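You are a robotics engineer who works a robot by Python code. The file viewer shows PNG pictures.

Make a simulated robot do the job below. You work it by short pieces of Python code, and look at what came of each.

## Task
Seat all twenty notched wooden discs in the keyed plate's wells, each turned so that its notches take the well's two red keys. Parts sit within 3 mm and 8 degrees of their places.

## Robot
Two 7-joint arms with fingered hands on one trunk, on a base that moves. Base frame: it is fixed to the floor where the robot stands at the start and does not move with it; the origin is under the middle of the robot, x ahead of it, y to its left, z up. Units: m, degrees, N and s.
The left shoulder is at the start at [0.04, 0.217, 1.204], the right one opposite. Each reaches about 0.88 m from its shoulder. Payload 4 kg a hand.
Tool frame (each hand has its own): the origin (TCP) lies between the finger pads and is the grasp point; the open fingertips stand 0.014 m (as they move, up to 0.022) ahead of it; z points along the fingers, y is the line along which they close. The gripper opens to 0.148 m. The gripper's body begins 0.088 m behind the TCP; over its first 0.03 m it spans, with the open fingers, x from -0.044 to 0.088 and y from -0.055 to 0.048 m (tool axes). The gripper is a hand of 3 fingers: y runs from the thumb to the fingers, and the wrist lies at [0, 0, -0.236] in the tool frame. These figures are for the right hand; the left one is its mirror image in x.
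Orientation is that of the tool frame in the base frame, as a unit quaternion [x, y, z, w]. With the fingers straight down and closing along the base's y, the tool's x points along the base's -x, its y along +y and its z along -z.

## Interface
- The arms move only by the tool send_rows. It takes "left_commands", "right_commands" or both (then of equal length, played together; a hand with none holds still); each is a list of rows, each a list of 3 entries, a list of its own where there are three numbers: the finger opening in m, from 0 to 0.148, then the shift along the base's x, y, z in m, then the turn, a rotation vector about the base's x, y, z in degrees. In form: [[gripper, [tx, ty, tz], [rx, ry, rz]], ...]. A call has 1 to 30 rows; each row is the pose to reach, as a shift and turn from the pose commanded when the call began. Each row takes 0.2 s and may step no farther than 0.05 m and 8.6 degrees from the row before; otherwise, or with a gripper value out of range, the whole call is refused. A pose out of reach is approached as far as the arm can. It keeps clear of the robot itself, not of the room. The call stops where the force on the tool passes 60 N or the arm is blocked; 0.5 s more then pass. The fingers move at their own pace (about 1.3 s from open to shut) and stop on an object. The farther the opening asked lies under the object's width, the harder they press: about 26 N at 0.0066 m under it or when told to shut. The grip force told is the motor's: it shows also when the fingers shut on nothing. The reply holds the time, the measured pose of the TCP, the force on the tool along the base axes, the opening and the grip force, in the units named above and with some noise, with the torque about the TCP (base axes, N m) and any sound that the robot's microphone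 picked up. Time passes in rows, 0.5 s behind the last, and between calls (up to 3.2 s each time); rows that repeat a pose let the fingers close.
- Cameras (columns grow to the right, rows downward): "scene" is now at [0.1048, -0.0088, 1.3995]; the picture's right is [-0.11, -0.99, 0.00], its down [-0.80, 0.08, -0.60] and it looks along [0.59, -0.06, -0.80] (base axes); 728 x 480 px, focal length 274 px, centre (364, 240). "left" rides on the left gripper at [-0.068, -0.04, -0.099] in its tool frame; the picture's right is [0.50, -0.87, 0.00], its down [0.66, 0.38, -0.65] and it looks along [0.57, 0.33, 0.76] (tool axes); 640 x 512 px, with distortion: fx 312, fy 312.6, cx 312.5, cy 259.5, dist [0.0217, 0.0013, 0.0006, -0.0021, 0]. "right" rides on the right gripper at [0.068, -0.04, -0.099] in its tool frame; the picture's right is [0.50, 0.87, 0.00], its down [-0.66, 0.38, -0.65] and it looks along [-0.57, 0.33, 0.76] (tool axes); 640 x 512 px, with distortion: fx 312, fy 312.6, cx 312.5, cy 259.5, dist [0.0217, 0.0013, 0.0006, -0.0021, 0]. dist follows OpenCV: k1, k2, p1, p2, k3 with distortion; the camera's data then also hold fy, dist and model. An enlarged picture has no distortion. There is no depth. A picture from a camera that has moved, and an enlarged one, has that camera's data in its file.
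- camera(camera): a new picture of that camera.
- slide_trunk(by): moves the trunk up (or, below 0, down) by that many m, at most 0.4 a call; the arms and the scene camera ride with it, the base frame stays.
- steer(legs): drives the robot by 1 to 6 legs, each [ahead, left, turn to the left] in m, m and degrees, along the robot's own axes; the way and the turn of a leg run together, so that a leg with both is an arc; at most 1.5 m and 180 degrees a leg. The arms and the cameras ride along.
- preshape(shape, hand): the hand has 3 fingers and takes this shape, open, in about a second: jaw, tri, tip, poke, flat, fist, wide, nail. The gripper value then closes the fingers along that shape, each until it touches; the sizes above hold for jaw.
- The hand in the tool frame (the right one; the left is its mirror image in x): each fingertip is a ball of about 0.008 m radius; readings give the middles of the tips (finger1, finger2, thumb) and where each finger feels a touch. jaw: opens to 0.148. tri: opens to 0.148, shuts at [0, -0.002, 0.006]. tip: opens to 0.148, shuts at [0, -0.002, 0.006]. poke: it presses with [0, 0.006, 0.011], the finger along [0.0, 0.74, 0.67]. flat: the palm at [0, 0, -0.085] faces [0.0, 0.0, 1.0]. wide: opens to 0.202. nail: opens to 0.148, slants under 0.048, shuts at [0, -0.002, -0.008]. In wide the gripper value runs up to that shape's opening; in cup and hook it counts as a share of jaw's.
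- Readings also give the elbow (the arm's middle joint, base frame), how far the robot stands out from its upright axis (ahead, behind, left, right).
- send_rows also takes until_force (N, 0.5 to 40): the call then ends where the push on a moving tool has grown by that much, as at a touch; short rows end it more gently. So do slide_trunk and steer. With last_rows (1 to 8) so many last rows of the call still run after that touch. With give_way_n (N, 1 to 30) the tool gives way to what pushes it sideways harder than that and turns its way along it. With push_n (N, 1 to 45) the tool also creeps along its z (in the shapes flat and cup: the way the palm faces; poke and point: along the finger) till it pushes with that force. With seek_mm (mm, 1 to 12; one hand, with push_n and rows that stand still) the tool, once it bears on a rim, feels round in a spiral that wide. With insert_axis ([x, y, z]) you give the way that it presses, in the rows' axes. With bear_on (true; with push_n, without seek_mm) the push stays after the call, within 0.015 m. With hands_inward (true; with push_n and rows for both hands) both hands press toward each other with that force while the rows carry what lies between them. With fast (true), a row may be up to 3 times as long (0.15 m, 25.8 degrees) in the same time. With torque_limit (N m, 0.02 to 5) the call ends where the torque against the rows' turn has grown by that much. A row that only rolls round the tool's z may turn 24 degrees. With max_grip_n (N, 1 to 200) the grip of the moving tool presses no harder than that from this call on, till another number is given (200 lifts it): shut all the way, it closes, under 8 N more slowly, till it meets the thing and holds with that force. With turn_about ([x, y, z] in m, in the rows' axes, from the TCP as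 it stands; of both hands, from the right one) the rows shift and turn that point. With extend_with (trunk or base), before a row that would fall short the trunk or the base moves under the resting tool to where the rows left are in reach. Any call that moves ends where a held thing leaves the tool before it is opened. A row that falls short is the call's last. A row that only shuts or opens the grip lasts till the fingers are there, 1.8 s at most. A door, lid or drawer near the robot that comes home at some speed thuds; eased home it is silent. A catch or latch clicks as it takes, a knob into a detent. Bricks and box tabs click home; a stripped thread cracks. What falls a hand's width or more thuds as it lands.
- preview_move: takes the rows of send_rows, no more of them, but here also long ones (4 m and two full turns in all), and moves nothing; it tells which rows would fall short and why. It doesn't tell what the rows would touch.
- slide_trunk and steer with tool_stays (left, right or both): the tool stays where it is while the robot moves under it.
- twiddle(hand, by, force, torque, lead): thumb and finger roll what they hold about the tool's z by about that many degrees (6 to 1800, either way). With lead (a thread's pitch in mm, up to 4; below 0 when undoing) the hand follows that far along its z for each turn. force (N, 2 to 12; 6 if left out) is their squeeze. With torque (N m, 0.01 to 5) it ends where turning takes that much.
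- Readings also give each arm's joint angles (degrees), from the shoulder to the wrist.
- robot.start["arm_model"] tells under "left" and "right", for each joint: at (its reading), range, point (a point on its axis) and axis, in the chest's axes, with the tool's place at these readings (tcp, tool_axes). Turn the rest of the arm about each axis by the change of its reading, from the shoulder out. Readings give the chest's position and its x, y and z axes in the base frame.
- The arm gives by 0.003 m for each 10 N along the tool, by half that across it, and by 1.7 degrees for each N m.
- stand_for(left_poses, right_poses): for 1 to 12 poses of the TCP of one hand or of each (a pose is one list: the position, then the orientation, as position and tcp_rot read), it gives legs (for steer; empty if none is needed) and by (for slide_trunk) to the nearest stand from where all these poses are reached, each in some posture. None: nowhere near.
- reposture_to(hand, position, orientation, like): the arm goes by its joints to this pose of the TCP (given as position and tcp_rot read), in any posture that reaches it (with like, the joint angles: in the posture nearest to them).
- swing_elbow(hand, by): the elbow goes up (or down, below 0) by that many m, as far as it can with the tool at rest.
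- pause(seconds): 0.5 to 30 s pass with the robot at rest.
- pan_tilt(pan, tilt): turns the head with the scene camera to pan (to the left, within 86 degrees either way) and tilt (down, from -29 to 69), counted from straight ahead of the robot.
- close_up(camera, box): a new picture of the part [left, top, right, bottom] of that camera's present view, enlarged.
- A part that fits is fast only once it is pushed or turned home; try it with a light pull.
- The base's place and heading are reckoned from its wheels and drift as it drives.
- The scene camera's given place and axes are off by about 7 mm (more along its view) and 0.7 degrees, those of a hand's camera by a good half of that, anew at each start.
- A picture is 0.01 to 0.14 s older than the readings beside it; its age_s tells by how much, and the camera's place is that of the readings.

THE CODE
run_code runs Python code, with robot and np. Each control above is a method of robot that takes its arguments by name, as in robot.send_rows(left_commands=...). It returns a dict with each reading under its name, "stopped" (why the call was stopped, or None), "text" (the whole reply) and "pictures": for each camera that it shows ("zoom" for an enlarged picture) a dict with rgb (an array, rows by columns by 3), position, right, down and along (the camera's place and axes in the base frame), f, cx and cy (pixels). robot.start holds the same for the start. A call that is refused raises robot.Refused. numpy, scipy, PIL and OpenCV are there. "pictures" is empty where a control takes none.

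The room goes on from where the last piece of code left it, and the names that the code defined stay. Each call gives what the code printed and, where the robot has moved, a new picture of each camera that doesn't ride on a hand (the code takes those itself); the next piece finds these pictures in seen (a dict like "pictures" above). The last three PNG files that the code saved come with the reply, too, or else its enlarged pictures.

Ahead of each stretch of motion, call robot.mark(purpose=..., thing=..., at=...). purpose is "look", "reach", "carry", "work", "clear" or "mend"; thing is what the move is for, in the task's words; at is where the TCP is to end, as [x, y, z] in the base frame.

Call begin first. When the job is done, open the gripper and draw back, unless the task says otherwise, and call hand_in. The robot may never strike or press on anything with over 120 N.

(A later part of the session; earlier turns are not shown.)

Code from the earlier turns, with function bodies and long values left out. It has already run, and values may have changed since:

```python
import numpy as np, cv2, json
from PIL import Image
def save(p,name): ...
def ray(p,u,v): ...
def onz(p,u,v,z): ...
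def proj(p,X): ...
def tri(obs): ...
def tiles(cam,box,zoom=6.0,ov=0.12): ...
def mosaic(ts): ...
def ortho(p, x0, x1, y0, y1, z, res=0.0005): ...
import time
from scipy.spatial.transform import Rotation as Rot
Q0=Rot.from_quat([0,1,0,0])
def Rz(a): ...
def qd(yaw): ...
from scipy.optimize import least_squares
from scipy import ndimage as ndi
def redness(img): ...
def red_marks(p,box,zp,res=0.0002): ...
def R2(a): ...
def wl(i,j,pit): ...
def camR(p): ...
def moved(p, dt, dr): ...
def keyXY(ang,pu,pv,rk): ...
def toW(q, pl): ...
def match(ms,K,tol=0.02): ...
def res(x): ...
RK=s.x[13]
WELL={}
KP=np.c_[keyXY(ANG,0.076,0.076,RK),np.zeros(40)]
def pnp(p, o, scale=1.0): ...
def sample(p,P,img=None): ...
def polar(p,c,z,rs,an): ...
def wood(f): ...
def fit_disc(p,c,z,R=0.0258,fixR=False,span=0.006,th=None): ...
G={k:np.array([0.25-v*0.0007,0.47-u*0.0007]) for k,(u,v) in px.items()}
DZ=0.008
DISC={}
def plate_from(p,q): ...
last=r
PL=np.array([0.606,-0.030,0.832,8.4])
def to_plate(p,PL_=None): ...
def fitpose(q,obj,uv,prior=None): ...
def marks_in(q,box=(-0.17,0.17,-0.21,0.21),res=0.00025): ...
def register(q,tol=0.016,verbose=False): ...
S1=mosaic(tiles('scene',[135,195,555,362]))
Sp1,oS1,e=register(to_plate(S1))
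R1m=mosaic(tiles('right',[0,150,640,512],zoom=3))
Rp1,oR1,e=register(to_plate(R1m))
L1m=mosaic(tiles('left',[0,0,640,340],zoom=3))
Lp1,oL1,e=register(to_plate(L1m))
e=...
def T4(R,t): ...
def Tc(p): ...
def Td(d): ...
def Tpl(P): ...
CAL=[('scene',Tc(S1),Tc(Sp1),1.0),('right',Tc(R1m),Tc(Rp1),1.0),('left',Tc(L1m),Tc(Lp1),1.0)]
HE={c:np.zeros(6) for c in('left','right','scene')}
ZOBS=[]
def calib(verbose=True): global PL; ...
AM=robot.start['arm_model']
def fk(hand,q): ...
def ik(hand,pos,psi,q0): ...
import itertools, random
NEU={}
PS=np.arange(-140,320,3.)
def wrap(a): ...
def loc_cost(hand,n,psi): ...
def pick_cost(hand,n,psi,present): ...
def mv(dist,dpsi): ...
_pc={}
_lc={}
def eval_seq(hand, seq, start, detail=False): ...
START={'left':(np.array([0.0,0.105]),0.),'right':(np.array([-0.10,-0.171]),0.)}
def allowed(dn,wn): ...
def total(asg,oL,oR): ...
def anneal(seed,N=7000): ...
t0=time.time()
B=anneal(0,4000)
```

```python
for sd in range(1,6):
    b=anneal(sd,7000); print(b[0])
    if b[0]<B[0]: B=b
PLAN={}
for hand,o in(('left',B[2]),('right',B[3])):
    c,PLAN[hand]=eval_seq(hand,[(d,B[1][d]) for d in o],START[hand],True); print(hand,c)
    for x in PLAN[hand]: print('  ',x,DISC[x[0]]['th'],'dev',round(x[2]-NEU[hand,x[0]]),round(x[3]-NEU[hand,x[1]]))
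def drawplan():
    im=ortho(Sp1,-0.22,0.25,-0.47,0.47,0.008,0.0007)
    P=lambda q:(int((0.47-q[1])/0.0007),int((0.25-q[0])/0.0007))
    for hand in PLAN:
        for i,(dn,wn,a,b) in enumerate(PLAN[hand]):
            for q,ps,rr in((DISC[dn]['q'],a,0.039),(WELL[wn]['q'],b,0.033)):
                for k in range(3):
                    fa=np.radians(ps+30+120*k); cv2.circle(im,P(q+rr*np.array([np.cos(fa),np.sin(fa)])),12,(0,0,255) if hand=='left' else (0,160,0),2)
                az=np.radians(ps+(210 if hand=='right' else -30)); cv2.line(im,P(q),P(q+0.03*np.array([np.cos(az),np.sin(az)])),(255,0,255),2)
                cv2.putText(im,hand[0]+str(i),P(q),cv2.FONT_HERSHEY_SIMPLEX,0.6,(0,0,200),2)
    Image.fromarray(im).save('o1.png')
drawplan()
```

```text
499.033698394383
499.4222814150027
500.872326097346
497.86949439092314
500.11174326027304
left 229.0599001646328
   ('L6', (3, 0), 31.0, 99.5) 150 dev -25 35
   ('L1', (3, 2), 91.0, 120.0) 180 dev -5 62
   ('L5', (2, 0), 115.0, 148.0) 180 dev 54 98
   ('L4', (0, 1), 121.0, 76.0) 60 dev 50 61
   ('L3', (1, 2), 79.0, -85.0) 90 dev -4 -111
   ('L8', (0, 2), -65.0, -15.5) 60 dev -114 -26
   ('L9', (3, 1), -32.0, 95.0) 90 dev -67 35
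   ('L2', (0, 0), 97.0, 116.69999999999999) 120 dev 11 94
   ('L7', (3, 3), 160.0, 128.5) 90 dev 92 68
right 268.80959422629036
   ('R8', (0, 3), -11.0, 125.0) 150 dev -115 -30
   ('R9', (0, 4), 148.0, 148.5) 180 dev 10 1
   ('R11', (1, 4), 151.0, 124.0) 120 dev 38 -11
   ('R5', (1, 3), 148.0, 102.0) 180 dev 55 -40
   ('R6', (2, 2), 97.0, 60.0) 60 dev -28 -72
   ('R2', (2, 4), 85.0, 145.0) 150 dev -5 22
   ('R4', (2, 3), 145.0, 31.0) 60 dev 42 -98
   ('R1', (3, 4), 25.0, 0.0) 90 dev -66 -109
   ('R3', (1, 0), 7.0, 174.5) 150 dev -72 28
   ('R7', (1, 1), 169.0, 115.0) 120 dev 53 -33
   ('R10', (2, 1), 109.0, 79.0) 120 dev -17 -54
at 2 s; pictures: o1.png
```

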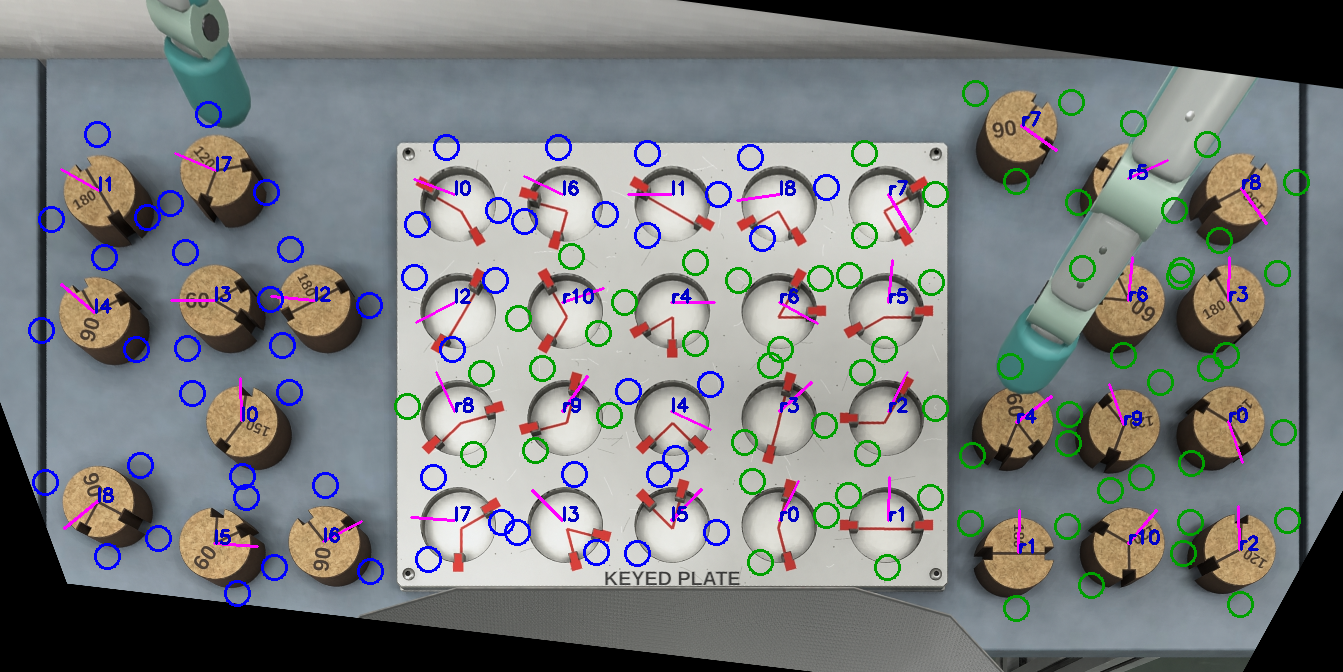

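```python
def meas(r,hand): return np.array(r[hand+'_position'],float),Rot.from_quat(r[hand+'_tcp_rot'])
def yaw_of(R,near):
    M=(R*Q0.inv()).as_matrix(); y=np.degrees(np.arctan2(M[1,0]-M[0,1],M[0,0]+M[1,1])); return near+wrap(y-near)
def P2B(q): return Rz(PL[3]).apply(np.asarray(q,float))+PL[:3]
def B2P(x): return Rz(-PL[3]).apply(np.asarray(x,float)-PL[:3])
CMD={}
def sync(r,hand,near):
    p,R=meas(r,hand); CMD[hand]=dict(p=p,R=R,yaw=yaw_of(R,near),g=r[hand+'_gripper_width'])
sync(last,'left',8); sync(last,'right',8)
def cur(hand): c=CMD[hand]; return np.r_[B2P(c['p']),c['yaw']-PL[3]]
def mkrows(hand,wps):
    # wps: list of (u,v,h,psi,grip) in the plate frame
    c=CMD[hand]; rows=[]
    for w in wps:
        yaw=w[3]+PL[3]; rv=np.degrees((Rz(yaw)*Q0*c['R'].inv()).as_rotvec()); n=np.linalg.norm(rv); dy=yaw-c['yaw']
        if n>1e-6: rv=min((rv,rv*(n-360)/n),key=lambda v:abs(v[2]-dy))
        rows.append([float(w[4]),np.round(P2B(w[:3])-c['p'],5).tolist(),np.round(rv,3).tolist()])
    return rows
LOG=[]
def go(hand,wps,check=True,**kw):
    global last
    rows=mkrows(hand,wps)
    if check:
        t=robot.preview_move(**{hand+'_commands':rows})['text']
        if 'every row is in reach' not in t: raise RuntimeError(t)
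    r=robot.send_rows(**{hand+'_commands':rows},**kw); last=r; w=wps[-1]
    if r['stopped']: sync(r,hand,w[3]+PL[3]); CMD[hand]['g']=w[4]
    else: CMD[hand]=dict(p=P2B(w[:3]),R=Rz(w[3]+PL[3])*Q0,yaw=w[3]+PL[3],g=w[4])
    LOG.append((hand,wps,r['text']))
    return r
def brief(r,hand):
    p,R=meas(r,hand); y=yaw_of(R,CMD[hand]['yaw']); tl=np.degrees((R*(Rz(y)*Q0).inv()).as_rotvec())
    print(f"t {r['t']} stop {r['stopped']} | pos {np.round(B2P(p)*1e3,1)} psi {y-PL[3]:.1f} tilt {np.round(tl[:2],2)} F {r[hand+'_contact_force']} w {r[hand+'_gripper_width']} gf {r[hand+'_grasp_force']} q {np.round(r[hand+'_joint angles'])} elb {np.round(B2P(r[hand+'_elbow']),2)}")
    ex=[l for l in r['text'].split('\n') if any(s in l.lower() for s in('sound','heard','touch','short','thud','click'))]
    if ex: print('   ',ex)
def prof(n):
    # eased progress over n rows
    v=np.minimum(1,np.minimum(np.arange(n)+1,n-np.arange(n))/2.5); return np.cumsum(v)/v.sum()
def nrows(dist,dpsi,vmax=0.042,wmax=8.3,nmin=3):
    for n in range(nmin,40):
        m=np.diff(np.r_[0,prof(n)]).max()
        if dist*m<=vmax and abs(dpsi)*m<=wmax: return n
dn,wn,pa,pb=PLAN['left'][0]
a=cur('left'); b=np.r_[DISC[dn]['q'],0.055,pa]
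n=nrows(np.linalg.norm(b[:3]-a[:3])*1.15,b[3]-a[3]); s_=prof(n)
wps=[]
for t in s_:
    th_=1-(1-t)**1.5
    wps.append([a[0]+(b[0]-a[0])*th_,a[1]+(b[1]-a[1])*th_,a[2]+(b[2]-a[2])*t,a[3]+(b[3]-a[3])*th_,0.148+(0.066-0.148)*min(1,t*1.4)])
robot.mark(purpose='reach',thing='notched wooden disc 150',at=P2B(np.r_[b[:2],0.010]).tolist())
r=go('left',wps); print(r['text']); brief(r,'left')
p=robot.camera(camera='left')['pictures']['left']; save(p,'o1.png')
```

```text
t: 5.8
left_position: [0.5236, 0.2648, 0.8887]
left_tcp_rot: [-0.331, 0.944, 0.0, -0.001]
left_contact_force: [0.4, -0.3, -0.4]
left_wrist_torque: [-0.02, 0.02, 0.0]
left_gripper_width: 0.0655
left_grasp_force: 0.0
left_shape: jaw
left_fingertips: [[-0.0355, 0.0205, 0.006], [0.0345, 0.0198, 0.0064], [0.0001, -0.041, 0.0067]]
left_joint angles: [80.9, 61.6, -94.0, 120.3, -129.9, 98.2, -30.1]
left_elbow: [0.3229, 0.4573, 1.1743]
right_position: [0.5288, -0.2107, 1.137]
right_tcp_rot: [-0.072, 0.997, 0.0, -0.002]
right_contact_force: [-0.2, -0.8, -0.6]
right_wrist_torque: [0.0, 0.01, -0.03]
right_gripper_width: 0.1481
right_grasp_force: 0.2
right_shape: jaw
right_fingertips: [[0.0707, 0.0402, 0.006], [-0.071, 0.0414, 0.0061], [0.0002, -0.0821, 0.0058]]
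right_joint angles: [103.1, 40.6, -68.3, 127.5, -113.8, 135.9, 132.1]
right_elbow: [0.5497, -0.4725, 1.2828]
left joints allow a turn about the tool's z of: [150.0, -230.0]
trunk travel left (down, up): [-0.375, 0.131]
robot x, y, heading: [0.1689, -0.094, 8.5]
stands out: [0.515, 0.276, 0.592, 0.505]
chest position: [0.1694, -0.0921, 1.2022]
chest axes: [[0.9893, 0.1455, -0.0039], [-0.1455, 0.9894, -0.0006], [0.0038, 0.0011, 1.0]]
head pan, tilt: [-6.0, 53.0]
t 5.8 stop None | pos [-43.6 302.1  56.6] psi 30.6 tilt [-0.04  0.11] F [0.4, -0.3, -0.4] w 0.0655 gf 0.0 q [  81.   62.  -94.  120. -130.   98.  -30.] elb [-0.22  0.52  0.34]
at 6 s; pictures: scene, o1.png
```

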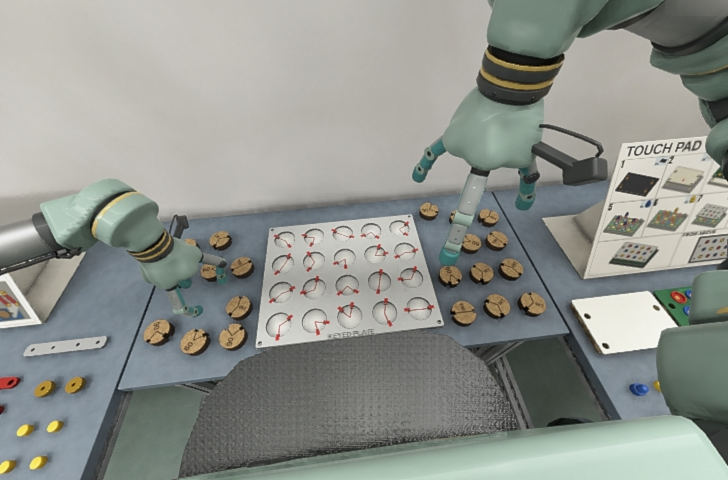

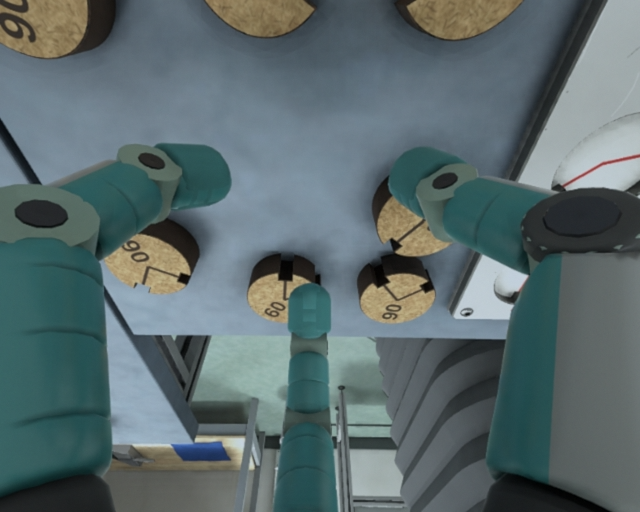

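```python
S2=mosaic(tiles('scene',[135,195,555,362]))
Sp2,oS2,e=register(to_plate(S2)); print(len(oS2),e.std(),plate_from(S2,Sp2))
print(Sp2['position']-Sp1['position'],np.degrees(Rot.from_matrix(camR(Sp2)@camR(Sp1).T).as_rotvec()))
for k in DISC:
    try: d=fit_disc(Sp2,DISC[k]['q'],DZ,R=0.0249,fixR=True)
    except Exception as e: d=None
    print(k,None if not d else (np.round((d['c']-DISC[k]['q'])*1e3,1),d['n'],d['th'],d['a']-DISC[k]['a'],round(d['sc'],2)))
Image.fromarray(ortho(Sp2,-0.22,0.25,-0.47,0.47,0.008,0.0007)).save('o1.png')
z=robot.close_up(camera='scene',box=[135,205,285,360])['pictures']['zoom']; save(z,'o2.png')
```

```text
40 0.18971674594247395 (array([ 0.6034, -0.0297,  0.8286]), array([-1.0488, -0.1546,  8.8404]))
[ 0.0001  0.0012 -0.0001] [-0.051   0.0026 -0.0044]
L1 None
L3 None
L4 (array([ 0.1, -0.1]), 85, 150, np.float64(55.0), 0.39)
L5 (array([ 0.1, -0. ]), 159, 180, np.float64(0.0), 1.64)
L6 None
L7 (array([ 0.1, -0.1]), 159, 90, np.float64(0.0), 1.61)
L8 (array([ 0.1, -0.1]), 156, 60, np.float64(0.0), 1.63)
L9 (array([ 0.1, -0.1]), 159, 90, np.float64(0.0), 1.63)
R1 (array([-0. ,  0.1]), 157, 90, np.float64(0.0), 1.57)
R2 None
R4 (array([ 0., -0.]), 135, 60, np.float64(0.5), 1.6)
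R6 (array([0., 0.]), 137, 60, np.float64(0.0), 1.64)
R8 (array([-0.,  0.]), 159, 150, np.float64(-0.5), 1.63)
R9 (array([0., 0.]), 158, 180, np.float64(0.0), 1.64)
R10 (array([0., 0.]), 158, 120, np.float64(0.0), 1.63)
R11 (array([-0.,  0.]), 157, 120, np.float64(0.0), 1.64)
L2 (array([-0. , -0.1]), 157, 120, np.float64(0.19999999999998863), 1.57)
R3 (array([0.1, 0. ]), 153, 150, np.float64(0.0), 1.62)
R5 (array([0., 0.]), 159, 180, np.float64(0.0), 1.58)
R7 (array([0., 0.]), 158, 120, np.float64(0.0), 1.65)
at 6 s; pictures: o1.png, o2.png
```

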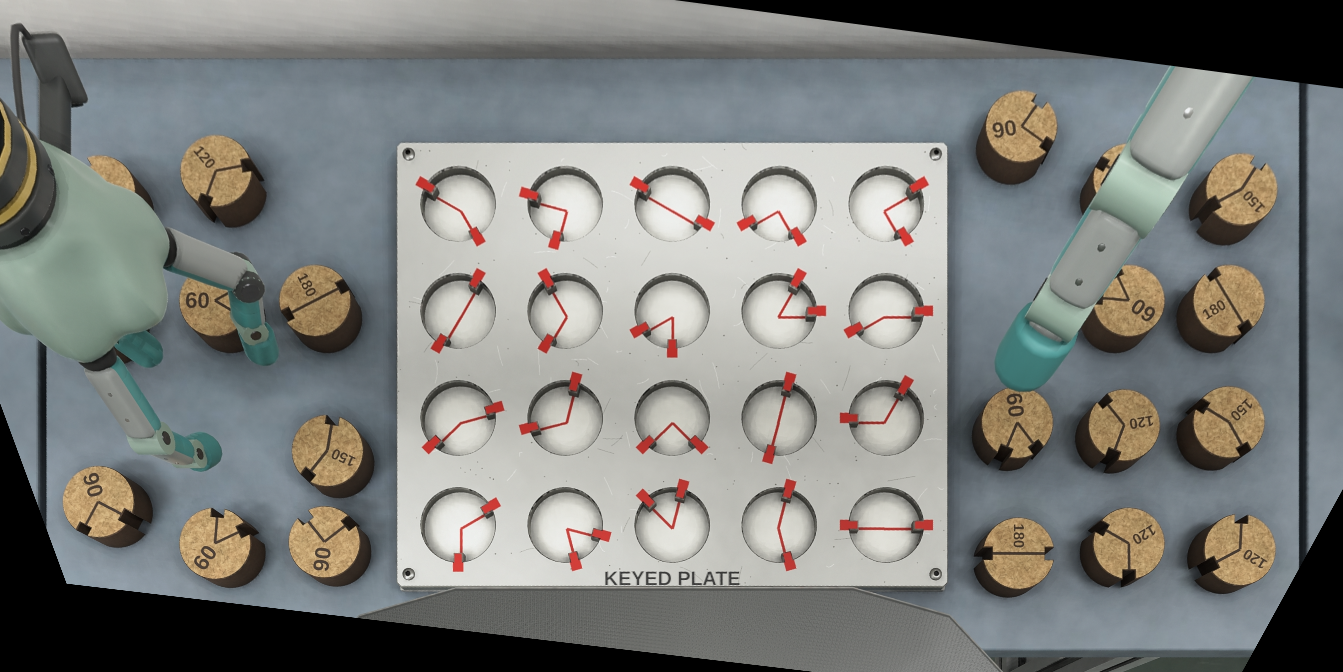

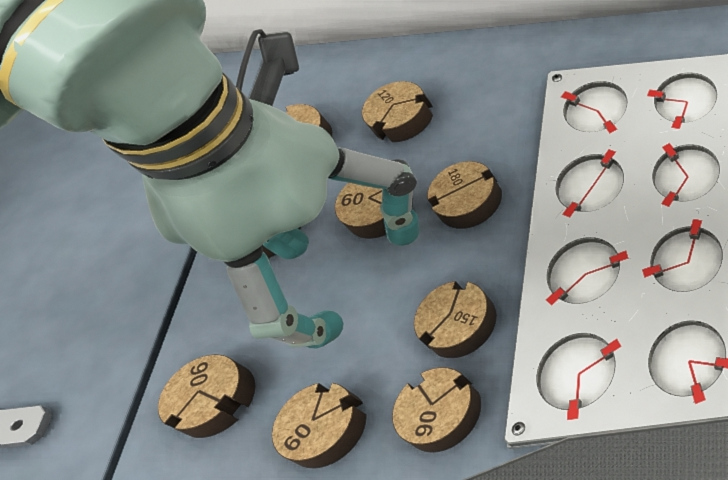

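```python
d=fit_disc(Sp2,[-0.065,0.241],DZ,R=0.0249,fixR=True); print(d)
DISC['L6']=dict(q=d['c'],a=float(d['a']),th=150)
for k in DISC: DISC[k]['z']=DZ
# model edges
def mark_edges():
    P=[];N=[]
    for k,w in WELL.items():
        for a in(w['a'],w['a']+w['th']):
            e=np.array([np.cos(np.radians(a)),np.sin(np.radians(a)),0]); t=np.array([-e[1],e[0],0]); c=np.r_[w['q'],0]+RK*e
            for s_ in(-0.005,-0.003,-0.001,0.001,0.003,0.005):
                for sg in(1,-1): P.append(c+s_*e+sg*0.0035*t); N.append(sg*t)
            for s_ in(-0.0022,0,0.0022):
                P.append(c+0.0064*e+s_*t); N.append(e)
            for s_ in(-0.0024,0.0024):
                P.append(c-0.0064*e+s_*t); N.append(-e)
    return np.array(P),np.array(N)
MP,MN=mark_edges()
def disc_edges(d,R=0.0249):
    an=np.arange(0,360,4.); an=an[np.min([np.abs(wrap(an-a)) for a in(d['a'],d['a']+d['th'])],0)>15]
    N=np.c_[np.cos(np.radians(an)),np.sin(np.radians(an)),0*an]; return np.r_[d['q'],d['z']]+R*N,N
def find_edges(q,P,N,kind,span):
    H,W_=q['rgb'].shape[:2]
    dep=(P-q['position'])@q['along']; uv=proj(q,P)
    ok=(dep>0.05)&(uv[:,0]>4)&(uv[:,0]<W_-4)&(uv[:,1]>4)&(uv[:,1]<H-4)&(np.linalg.norm(P-q['position'],axis=1)<2.2*dep)
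    P,N,dep=P[ok],N[ok],dep[ok]; idx=np.nonzero(ok)[0]
    if not len(P): return P,N,np.zeros((0,2)),idx
    ts=np.arange(-span-0.0012,span+0.0012,0.0001)
    f=sample(q,P[:,None]+ts[None,:,None]*N[:,None])
    if kind=='mark': g=(f[...,0]-f[...,1])*(np.abs(f[...,1]-f[...,2])<30); lo=90
    else: g=(f[...,0]-f[...,2])*(f[...,1]>f[...,2]+0.25*(f[...,0]-f[...,2])); lo=40
    out=[];keep=[]
    for i in range(len(P)):
        y=np.clip(g[i],0,None); ys=ndi.uniform_filter1d(y,6); sc=ys[:-16]-ys[16:]; j=int(np.argmax(sc))+8
        hi,lw=ys[j-8],ys[j+8]
        if hi<lo or lw>0.45*hi or j<10 or j>len(ts)-11: continue
        fr=np.clip((y[j-8:j+9]-lw)/(hi-lw),0,1).sum()-0.5
        out.append(P[i]+N[i]*(ts[j-8]+fr*0.0001)); keep.append(i)
    if not keep: return P[:0],N[:0],np.zeros((0,2)),idx[:0]
    return P[keep],N[keep],proj(q,np.array(out)),idx[keep]
def nrm2d(q,P,N):
    T=np.cross(N,[0,0,1.]); t=proj(q,P+1e-4*T)-proj(q,P); n=np.c_[t[:,1],-t[:,0]]; return n/np.linalg.norm(n,axis=1)[:,None]
def refine(q,discs,spans=(0.004,0.0025,0.001,0.0007),prior=(0.004,0.01)):
    q0=q; x=np.zeros(6)
    for sp in spans:
        L=[find_edges(q,MP,MN,'mark',sp)[:3]]
        if discs:
            E=[disc_edges(d) for d in discs]; L.append(find_edges(q,np.vstack([e[0] for e in E]),np.vstack([e[1] for e in E]),'disc',sp)[:3])
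        P,N,U=[np.vstack([l[i] for l in L]) for i in range(3)]
        if len(P)<10: return q,dict(n=len(P),rms=9,sd=np.ones(6))
        n=nrm2d(q,P,N); sc=q['f']/312*0.25 if q['f']<700 else 0.6
        f=lambda d:np.r_[((proj(moved(q0,d[:3],d[3:]),P)-U)*n).sum(1)/sc,d[:3]/prior[0],d[3:]/prior[1]]
        s=least_squares(f,x,x_scale=0.001,loss='cauchy',f_scale=1.5 if sp<0.002 else 5); x=s.x; q=moved(q0,x[:3],x[3:])
    rr=s.fun[:len(P)]; inl=np.abs(rr)<3
    return q,dict(n=(len(L[0][0]),len(P)-len(L[0][0])),inl=int(inl.sum()),rms=round(float(rr[inl].std()*sc),2),sd=np.round(np.sqrt(np.diag(np.linalg.inv(s.jac.T@s.jac)))*1e3,2),d=np.round(x*1e3,1))
def setT(p,T): q=dict(p); q.update(position=T[:3,3],right=T[:3,0],down=T[:3,1],along=T[:3,2]); return q
def guess(p,cam): return setT(p,np.linalg.inv(Tpl(PL))@Tc(p)@Td(HE[cam]))
def overlay(q,discs,name='o1.png',sc=2,extra=()):
    im=cv2.resize(q['rgb'],None,fx=sc,fy=sc,interpolation=cv2.INTER_CUBIC)
    for P,col in [(MP,(0,255,0))]+[(disc_edges(d)[0],(0,255,255)) for d in discs]+list(extra):
        P=P[((P-q['position'])@q['along'])>0.4*np.linalg.norm(P-q['position'],axis=1)]
        if len(P):
            for u in (proj(q,P)+0.5)*sc-0.5: cv2.circle(im,(int(round(u[0])),int(round(u[1]))),1,col,-1)
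    Image.fromarray(im).save(name)
def handpic(cam):
    return robot.close_up(camera=cam,box=[0,0,640,512])['pictures']['zoom']
p=robot.camera(camera='left')['pictures']['left']
q,info=refine(guess(p,'left'),[DISC[k] for k in DISC if k[0]=='L'],spans=(0.007,0.004,0.002,0.001,0.0007)); print(info)
overlay(q,[DISC[k] for k in DISC if k[0]=='L'])
pm=mosaic(tiles('left',[0,0,640,340],zoom=3))
q2,info=refine(guess(pm,'left'),[DISC[k] for k in DISC if k[0]=='L'],spans=(0.007,0.004,0.002,0.001,0.0007)); print(info)
print(q['position'],q2['position'],p['position'],pm['position'])
```

```text
{'c': array([-0.0651,  0.241 ]), 'R': 0.0249, 'n': 158, 'rms': 6.0866786986242094e-05, 'th': 150, 'a': np.float64(351.0), 'sc': 1.644063115119934}
{'n': (0, 280), 'inl': 271, 'rms': 0.24, 'sd': array([0.06, 0.08, 0.06, 0.4 , 0.41, 0.19]), 'd': array([ 2. , -0.2, -1.5,  0.2,  1.6, -0.1])}
{'n': (0, 296), 'inl': 293, 'rms': 0.61, 'sd': array([0.05, 0.06, 0.05, 0.33, 0.34, 0.16]), 'd': array([ 1.9, -0. , -1.8, -0.1,  0.9, -0.3])}
[0.0297 0.3011 0.1504] [0.0297 0.3013 0.1502] [0.6013 0.275  0.9884] [0.6013 0.275  0.9884]
at 6 s; pictures: o1.png
```

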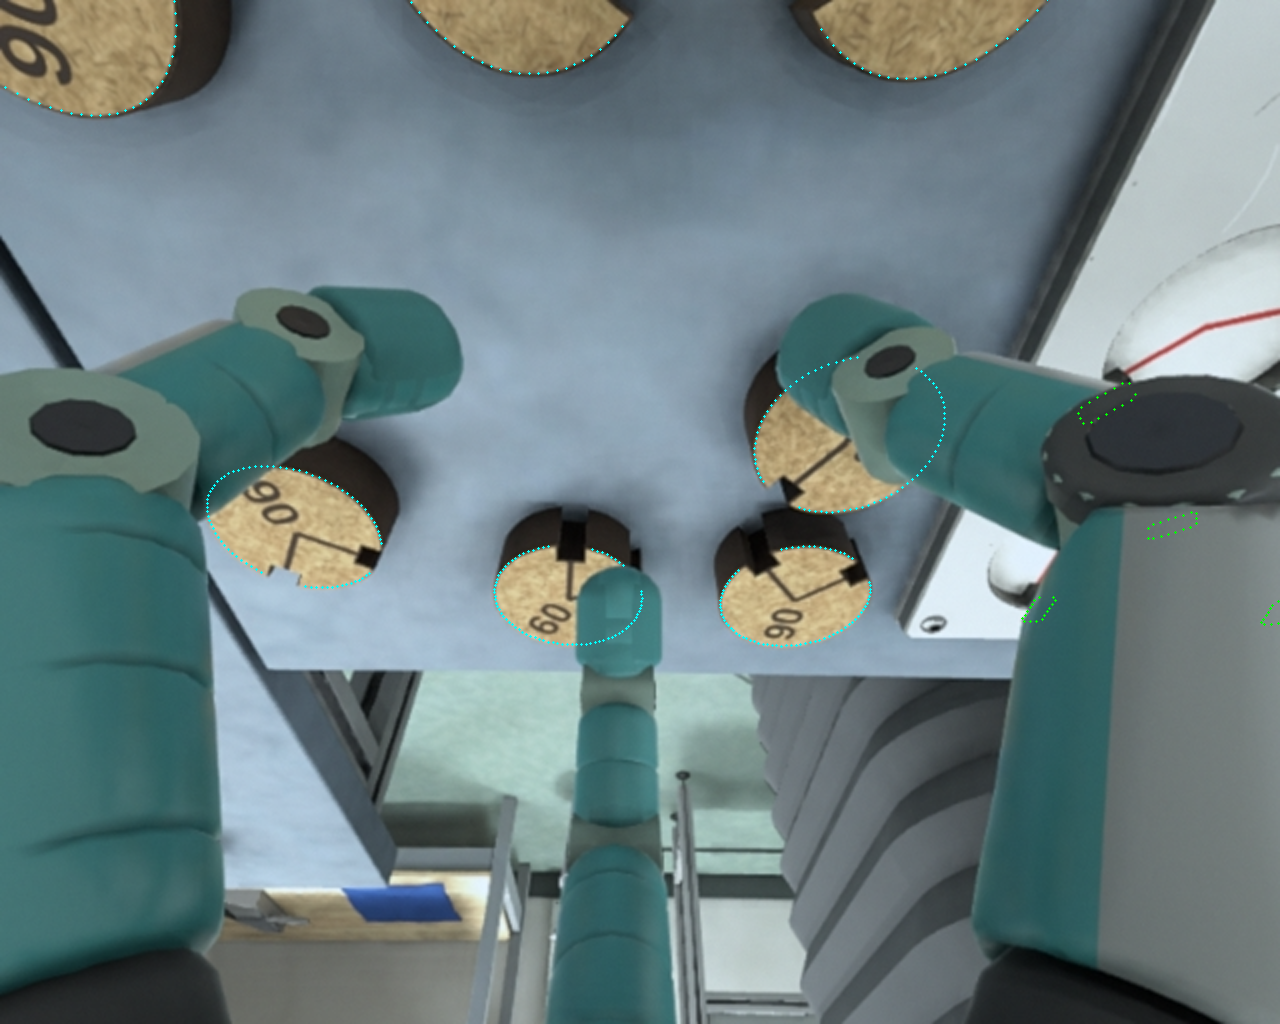

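```python
CAL.append(('left',Tc(p),Tc(q),1.0)); CAL.append(('scene',Tc(S2),Tc(Sp2),1.0)); print(calib())
pt,Rt=meas(last,'left'); tips=np.array([B2P(pt+Rt.apply(t)) for t in last['left_fingertips']]); print(tips)
def ball_overlay(q,tips,box,sc):
    im=cv2.resize(q['rgb'][box[1]:box[3],box[0]:box[2]],None,fx=sc,fy=sc,interpolation=cv2.INTER_CUBIC)
    for t in tips:
        d=t-q['position']; d/=np.linalg.norm(d); e1=np.cross(d,[0,1,0.1]); e1/=np.linalg.norm(e1); e2=np.cross(d,e1); an=np.linspace(0,6.283,60)
        u=(proj(q,t+0.008*(np.outer(np.cos(an),e1)+np.outer(np.sin(an),e2)))-box[:2]+0.5)*sc-0.5
        cv2.polylines(im,[u.round().astype(np.int32)],True,(255,0,0),1)
    return im
Image.fromarray(ball_overlay(q,tips,[120,110,520,360],3)).save('o1.png')
u=proj(Sp2,tips); c=u.mean(0).astype(int)
Image.fromarray(ball_overlay(Sp2,tips,[c[0]-200,c[1]-170,c[0]+200,c[1]+150],3)).save('o2.png')
```

```text
PL [ 0.6084 -0.0295  0.8327  8.1619] +- [0.0012 0.0013 0.0019 0.1608]
left [1.2 2.3 7.9] [-0.   -0.33 -0.35]
right [-1.8 -0.3  2.7] [ 0.05  0.01 -0.07]
scene [ 6.5 -7.7  0.4] [-0.19 -0.42  1.14]
[[-0.2349  0.1909 -0.0331  0.0103  0.0178 -0.0372]
 [ 0.1309  0.0223 -0.0665 -0.0099 -0.0022  0.0138]
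 [-0.0873 -0.9732  0.1056 -0.049   0.0614  0.0587]
 [-0.0001  0.8049 -0.2965  0.0494  0.0008  0.008 ]
 [ 0.0927 -0.0144  0.0321  0.0005  0.0065 -0.0284]]
[[-0.022   0.339   0.0499]
 [-0.082   0.3029  0.0497]
 [-0.0215  0.2679  0.0493]]
at 6 s; pictures: o1.png, o2.png
```

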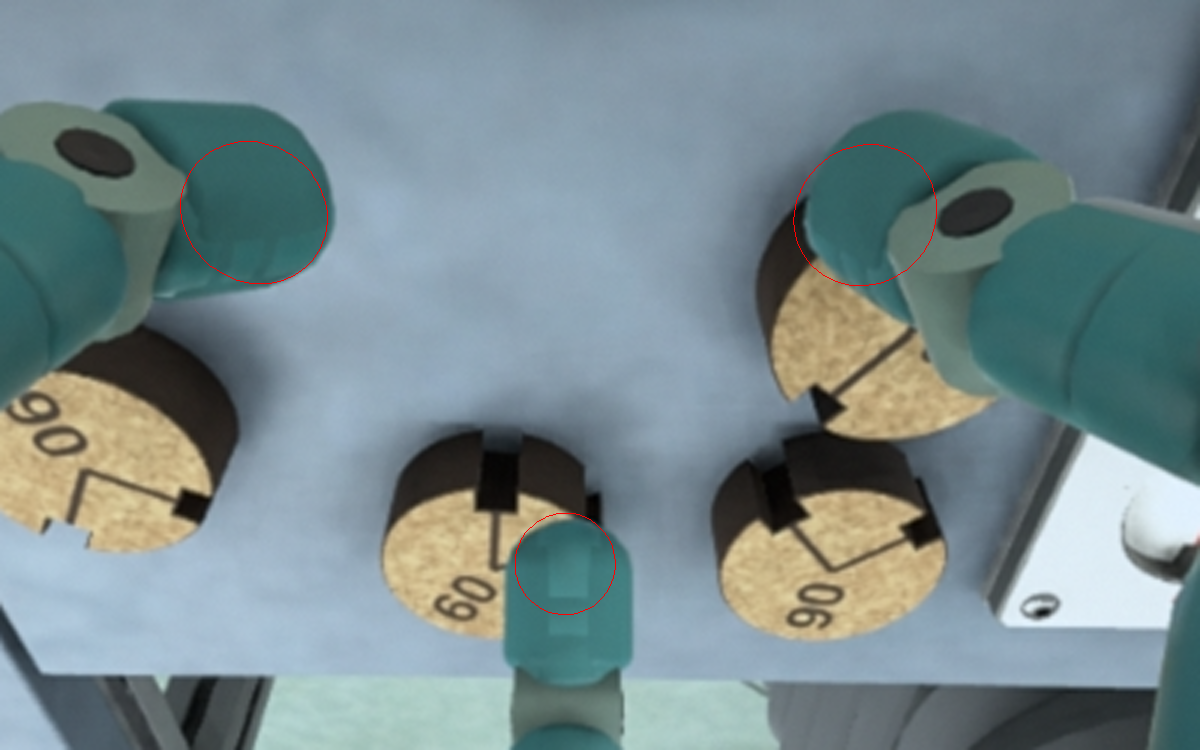

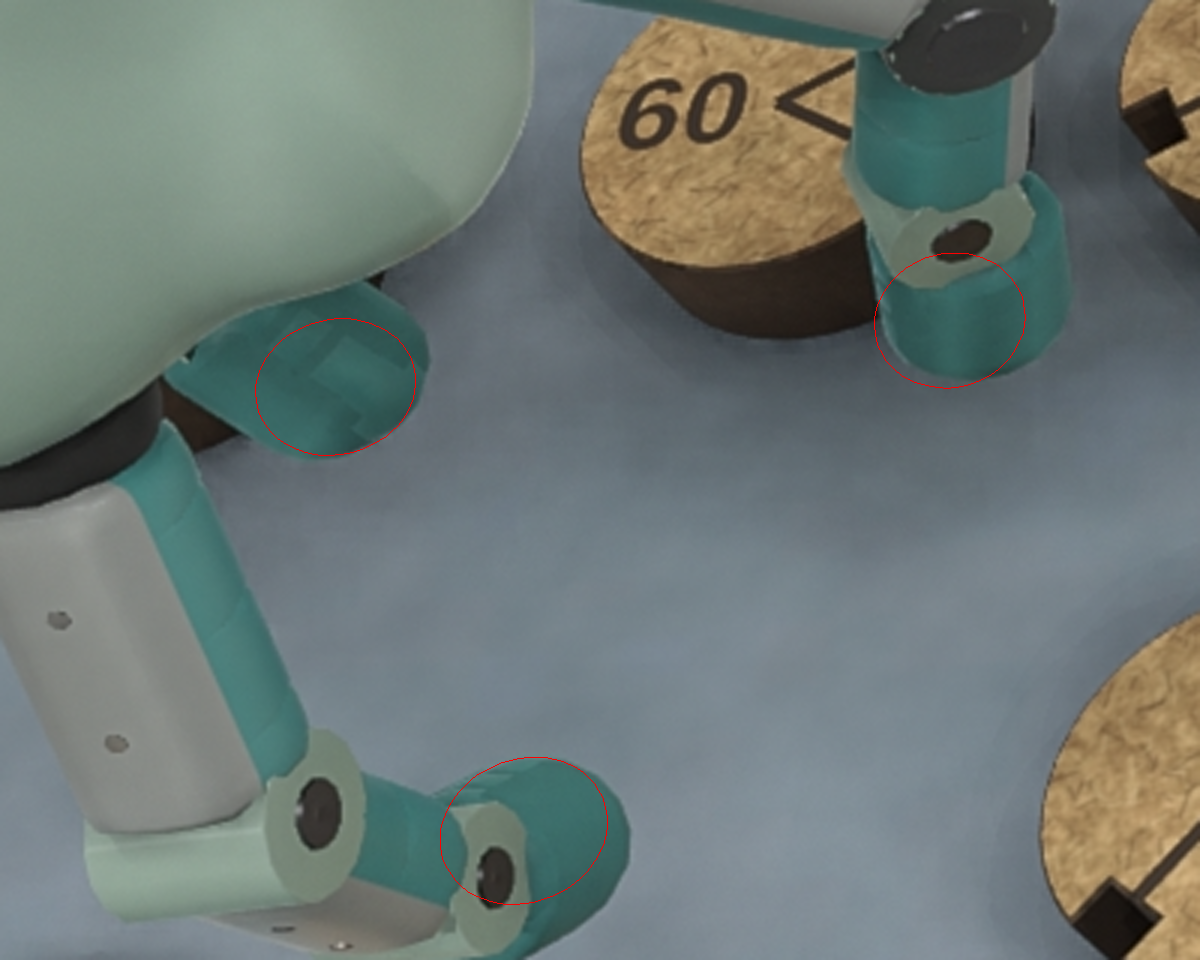

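```python
def pick_cost(hand,n,psi,present):
    d=DISC[n]; c=loc_cost(hand,n,psi)
    nd=np.min([np.abs((psi+30-a+60)%120-60) for a in(d['a'],d['a']+d['th'])],0)
    c=c+np.where(nd<25,1e3,0)+np.clip(40-nd,0,None)*0.15
    for k in range(3):
        fa=np.radians(psi+30+120*k); E=np.c_[np.cos(fa),np.sin(fa)]; F=d['q']+0.039*E
        cl=np.where(np.abs(F[:,0])<0.17,np.abs(F[:,1])-0.195-0.009,1)
        for m in present:
            if m!=n and np.linalg.norm(DISC[m]['q']-d['q'])<0.1:
                for rr in(0.039,0.044): cl=np.minimum(cl,np.linalg.norm(d['q']+rr*E-DISC[m]['q'],axis=1)-0.025-0.010)
        c=c+np.where(cl<0.002,1e3,0)+np.clip(0.007-cl,0,None)*500
    return c
def place_cost(hand,wn,psi,occ):
    c=loc_cost(hand,wn,psi); q=WELL[wn]['q']
    for k in range(3):
        fa=np.radians(psi+30+120*k); F=q+0.042*np.c_[np.cos(fa),np.sin(fa)]
        for m in occ: c=c+np.clip(0.003-(np.linalg.norm(F-WELL[m]['q'],axis=1)-0.035),0,None)*700
    return c
def nb(wn): return {(wn[0]+a,wn[1]+b) for a,b in((1,0),(-1,0),(0,1),(0,-1))}
def eval_seq(hand,seq,start,detail=False,occ=()):
    prevq,prevpsi,V=start[0],np.array([start[1]]),np.array([0.]); occ=set(occ)
    hist=[]; present=[d for d,_ in seq]; bad=(1e5,None) if detail else 1e5
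    if not seq: return (0,[]) if detail else 0
    for dn,wn in seq:
        d=DISC[dn]; w=WELL[wn]
        if (hand,wn) not in NEU: return bad
        key=(dn,frozenset(m for m in present if np.hypot(*(DISC[m]['q']-d['q']))<0.1))
        if key not in _pc: _pc[key]=pick_cost(hand,dn,PS,present)
        pc=_pc[key]; ok=np.nonzero(pc<500)[0]
        if not len(ok): return bad
        M=V[:,None]+mv(np.linalg.norm(prevq-d['q']),PS[ok][None]-prevpsi[:,None])
        bi=M.argmin(0); Vp=M.min(0)+pc[ok]
        base=wrap(w['a']-d['a']); ds=[base,base-360*np.sign(base)] if d['th']!=180 else [base,base-180*np.sign(base)]
        nV=[];nP=[];nb_=[];npk=[]; oc=frozenset(occ&nb(wn))
        for dl in ds:
            k2=(dn,wn,dl,oc)
            if k2 not in _lc: _lc[k2]=place_cost(hand,wn,PS+dl,oc)+mv(np.linalg.norm(w['q']-d['q']),dl)
            v=Vp+_lc[k2][ok]; g=v<900
            nV.append(v[g]);nP.append(PS[ok][g]+dl);nb_.append(bi[g]);npk.append(PS[ok][g])
        V=np.concatenate(nV);prevpsi=np.concatenate(nP);prevq=w['q']
        if not len(V): return bad
        hist.append((np.concatenate(nb_),np.concatenate(npk),prevpsi)); present.remove(dn); occ.add(wn)
    if not detail: return V.min()
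    i=V.argmin(); out=[]
    for (dn,wn),(b,pk,pp) in zip(seq[::-1],hist[::-1]):
        out.append((dn,wn,float(pk[i]),round(float(pp[i]),1))); i=b[i]
    return V.min(),out[::-1]
DONE={}   # well -> disc
def replan(seeds=3,N=5000,fixfirst=None):
    global PLAN
    _pc.clear(); _lc.clear()
    START={h:(cur(h)[:2],cur(h)[3]) for h in CMD}
    def total(asg,oL,oR):
        if not all(allowed(d,w) for d,w in asg.items()): return 1e6
        return eval_seq('left',[(d,asg[d]) for d in oL],START['left'],occ=DONE)+eval_seq('right',[(d,asg[d]) for d in oR],START['right'],occ=list(DONE)+[asg[d] for d in oL])
    asg0={x[0]:x[1] for h in PLAN for x in PLAN[h] if x[1] not in DONE}; o0=[[x[0] for x in PLAN[h] if x[1] not in DONE] for h in('left','right')]
    best=(total(asg0,*o0),asg0,o0)
    for sd in range(seeds):
        rnd=random.Random(sd); c,asg,o=best
        for it in range(N):
            T=3*(1-it/N)+0.05; a=dict(asg); oo=[x[:] for x in o]
            if rnd.random()<0.3:
                d=rnd.choice(list(a)); e=rnd.choice([k for k in a if DISC[k]['th']==DISC[d]['th']]); a[d],a[e]=a[e],a[d]
            else:
                l=rnd.choice([x for x in oo if x]); x=l.pop(rnd.randrange(len(l))); l.insert(rnd.randrange(len(l)+1),x)
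                if fixfirst and fixfirst in l and l[0]!=fixfirst: continue
            c2=total(a,*oo)
            if c2<c or rnd.random()<np.exp(max(-50,(c-c2)/T)): asg,o,c=a,oo,c2
            if c<best[0]: best=(c,asg,o)
    c,asg,o=best; PLAN={}
    PLAN['left']=eval_seq('left',[(d,asg[d]) for d in o[0]],START['left'],True,DONE)[1]
    PLAN['right']=eval_seq('right',[(d,asg[d]) for d in o[1]],START['right'],True,list(DONE)+[asg[d] for d in o[0]])[1]
    print('cost',c)
    for h in PLAN:
        for x in PLAN[h]: print('  ',x,DISC[x[0]]['th'],'dev',round(x[2]-NEU[h,x[0]]),round(x[3]-NEU[h,x[1]]))
NEU['left','L6']=42
replan(4,6000,fixfirst='L6'); Sp1=Sp2; drawplan()
```

```text
cost 100278.50618462633
Traceback (most recent call last):
  File "code22", line 78, in <module>
    replan(4,6000,fixfirst='L6'); Sp1=Sp2; drawplan()
    ~~~~~~^^^^^^^^^^^^^^^^^^^^^^
  File "code22", line 76, in replan
    for x in PLAN[h]: print('  ',x,DISC[x[0]]['th'],'dev',round(x[2]-NEU[h,x[0]]),round(x[3]-NEU[h,x[1]]))
             ~~~~^^^
TypeError: 'NoneType' object is not iterable
at 6 s; pictures: none, as the robot has not moved
```

```python
pres=[k for k in DISC if k[0]=='L']
for k in pres:
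    c=pick_cost('left',k,PS,pres); print(k,PS[c<500][:40])
PLAN={h:[(d,B[1][d],0,0) for d in o] for h,o in(('left',B[2]),('right',B[3]))}
replan(4,6000); Sp1=Sp2; drawplan()
```

```text
L1 [-32. -29.  88.  91.  94. 148. 151. 154. 208. 211. 214.]
L3 [-50. -47. -44. -41. -38. -35. -32. -29. -26.  55.  58.  61.  64.  67.  70.  73.  76.  79.  82.  85.  88.  91.  94. 175. 178. 181. 184. 187. 190. 193. 196.
 199. 202. 205. 208. 211. 214.]
L4 [-62. -59. -56.  55.  58.  61.  64. 175. 178. 181. 184.]
L5 [ -8.  -5.  -2.   1. 112. 115. 118. 121.]
L6 []
L7 [-65. -62. -59. -56.  28.  31.  34.  37.  40.  43.  46.  49.  52.  55.  58.  61.  64. 148. 151. 154. 157. 160. 163. 166. 169. 172. 175. 178. 181. 184.]
L8 [-68. -65. -62.  52.  55.  58.]
L9 []
L2 [-47. -44. -41. -38.  97. 100. 103. 157. 160. 163. 166. 169. 172. 175. 178. 181. 184. 187. 190. 193. 196. 199. 202. 205. 208. 211. 214. 217. 220.]
cost 100278.97086274419
Traceback (most recent call last):
  File "code23", line 6, in <module>
    replan(4,6000); Sp1=Sp2; drawplan()
    ~~~~~~^^^^^^^^
  File "code22", line 76, in replan
    for x in PLAN[h]: print('  ',x,DISC[x[0]]['th'],'dev',round(x[2]-NEU[h,x[0]]),round(x[3]-NEU[h,x[1]]))
             ~~~~^^^
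TypeError: 'NoneType' object is not iterable
at 6 s; pictures: none, as the robot has not moved
```

```python
_pick_cost=pick_cost
FORCE={'L6':61.}
def pick_cost(hand,n,psi,present):
    if n in FORCE: return np.where(np.abs(psi-FORCE[n])<0.1,0.,1e3)
    return _pick_cost(hand,n,psi,present)
PLAN={h:[(d,B[1][d],0,0) for d in o] for h,o in(('left',['L6','L1','L5','L4','L3','L8','L9','L2','L7']),('right',B[3]))}
replan(4,6000,fixfirst='L6'); Sp1=Sp2; drawplan()
```

```text
cost 511.01931667271197
   ('L6', (3, 0), 61.0, 130.0) 150 dev 19 65
   ('L1', (3, 2), 91.0, 120.0) 180 dev -5 62
   ('L5', (2, 0), 118.0, 151.0) 180 dev 57 101
   ('L3', (1, 2), 184.0, 20.0) 90 dev 101 -6
   ('L9', (3, 1), -32.0, 95.0) 90 dev -67 35
   ('L2', (0, 0), 97.0, 116.7) 120 dev 11 94
   ('L4', (0, 1), 121.0, 76.0) 60 dev 50 61
   ('L8', (0, 2), 58.0, 107.5) 60 dev 9 97
   ('L7', (3, 3), 160.0, 128.5) 90 dev 92 68
   ('R3', (2, 4), 1.0, 153.5) 150 dev -78 31
   ('R5', (1, 3), 148.0, 102.0) 180 dev 55 -40
   ('R6', (2, 2), 97.0, 60.0) 60 dev -28 -72
   ('R7', (2, 1), 52.0, 43.0) 120 dev -64 -90
   ('R8', (0, 3), 100.0, 236.0) 150 dev -4 81
   ('R10', (1, 1), 211.0, 136.0) 120 dev 85 -12
   ('R9', (0, 4), 145.0, 145.5) 180 dev 7 -2
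   ('R11', (1, 4), 151.0, 124.0) 120 dev 38 -11
   ('R4', (2, 3), 145.0, 31.0) 60 dev 42 -98
   ('R1', (3, 4), 25.0, 0.0) 90 dev -66 -109
   ('R2', (1, 0), -11.0, 64.0) 150 dev -101 -83
at 6 s; pictures: o1.png
```

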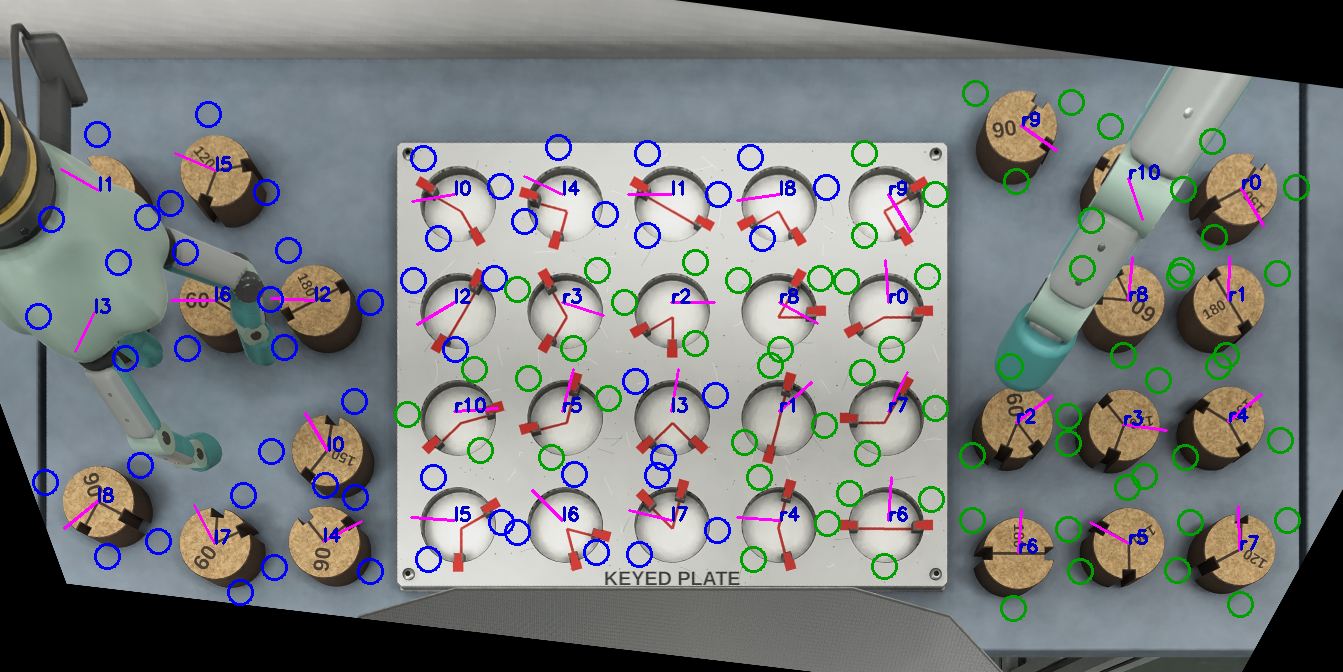

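```python
def glide(a,b,g0,g1,nmin=3):
    n=nrows(np.linalg.norm(np.subtract(b,a)[:3]),b[3]-a[3],nmin=nmin)
    return [list(np.array(a)+(np.array(b)-np.array(a))*t)+[g0+(g1-g0)*t] for t in prof(n)]
def known(): return [d for d in DISC.values() if d.get('z') is not None]
def look(hand,add=True,skip=(),show=True):
    p=robot.camera(camera=hand)['pictures'][hand]
    ds=[d for k,d in DISC.items() if d.get('z') is not None and k not in skip]
    q,info=refine(guess(p,hand),ds)
    if show: print('  reg',info)
    if add and info.get('inl',0)>60 and np.max(info['sd'][:3])<0.4 and info['rms']<0.5: CAL.append((hand,Tc(p),Tc(q),1.0))
    return p,q,info
dn,wn,pa,pb=PLAN['left'][0]; pa=62.
robot.mark(purpose='reach',thing='notched wooden disc 150',at=P2B(np.r_[DISC[dn]['q'],0.010]).tolist())
r=go('left',glide(cur('left'),np.r_[DISC[dn]['q']+[0,0.001],0.034,pa],0.066,0.061)); brief(r,'left'); print(r['left_fingertips'])
p,q,info=look('left'); print(calib()[-3:])
print(fit_disc(q,DISC[dn]['q'],DZ,R=0.0249,fixR=True))
pt,Rt=meas(last,'left'); tips=np.array([B2P(pt+Rt.apply(t)) for t in last['left_fingertips']]); print(tips,tips.mean(0))
Image.fromarray(ball_overlay(q,tips,[120,110,520,360],3)).save('o2.png'); overlay(q,known())
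```

```text
t 7.6 stop None | pos [-65.4 241.7  35.3] psi 62.0 tilt [-0.09 -0.07] F [1.4, 0.0, 0.2] w 0.0617 gf 0.0 q [  73.   54.  -89.  126. -138.  103.   12.] elb [-0.18  0.5   0.3 ]
[[-0.033, 0.0194, 0.0062], [0.0332, 0.0192, 0.0065], [0.0013, -0.0394, 0.006]]
  reg {'n': (62, 179), 'inl': 216, 'rms': 0.27, 'sd': array([0.1 , 0.1 , 0.14, 0.6 , 0.87, 0.42]), 'd': array([ 1.3, -1.7,  0.3,  5.9,  4.4,  0.5])}
PL [ 0.6069 -0.0299  0.8327  8.1857] +- [0.0008 0.0008 0.0019 0.1501]
left [2.  3.4 8.8] [-0.01 -0.41 -0.46]
right [-1.3 -1.3  1.8] [ 0.05  0.02 -0.09]
scene [ 7.  -6.5 -0.6] [-0.19 -0.44  1.12]
[[ 0.6414  0.6471 -0.5553  0.039  -0.0936 -0.0841]
 [ 0.0865 -0.0283  0.0355  0.0005  0.0069 -0.0279]
 [-0.5551 -0.0845  0.2187  0.0227  0.2037  0.2049]]
{'c': array([-0.0651,  0.241 ]), 'R': 0.0249, 'n': 152, 'rms': 0.00012309612959488346, 'th': 150, 'a': np.float64(351.0), 'sc': 1.5942773818969727}
[[-0.0653  0.2802  0.029 ]
 [-0.0962  0.2216  0.0288]
 [-0.0295  0.2223  0.0293]] [-0.0637  0.2414  0.029 ]
at 8 s; pictures: scene, o2.png, o1.png
```

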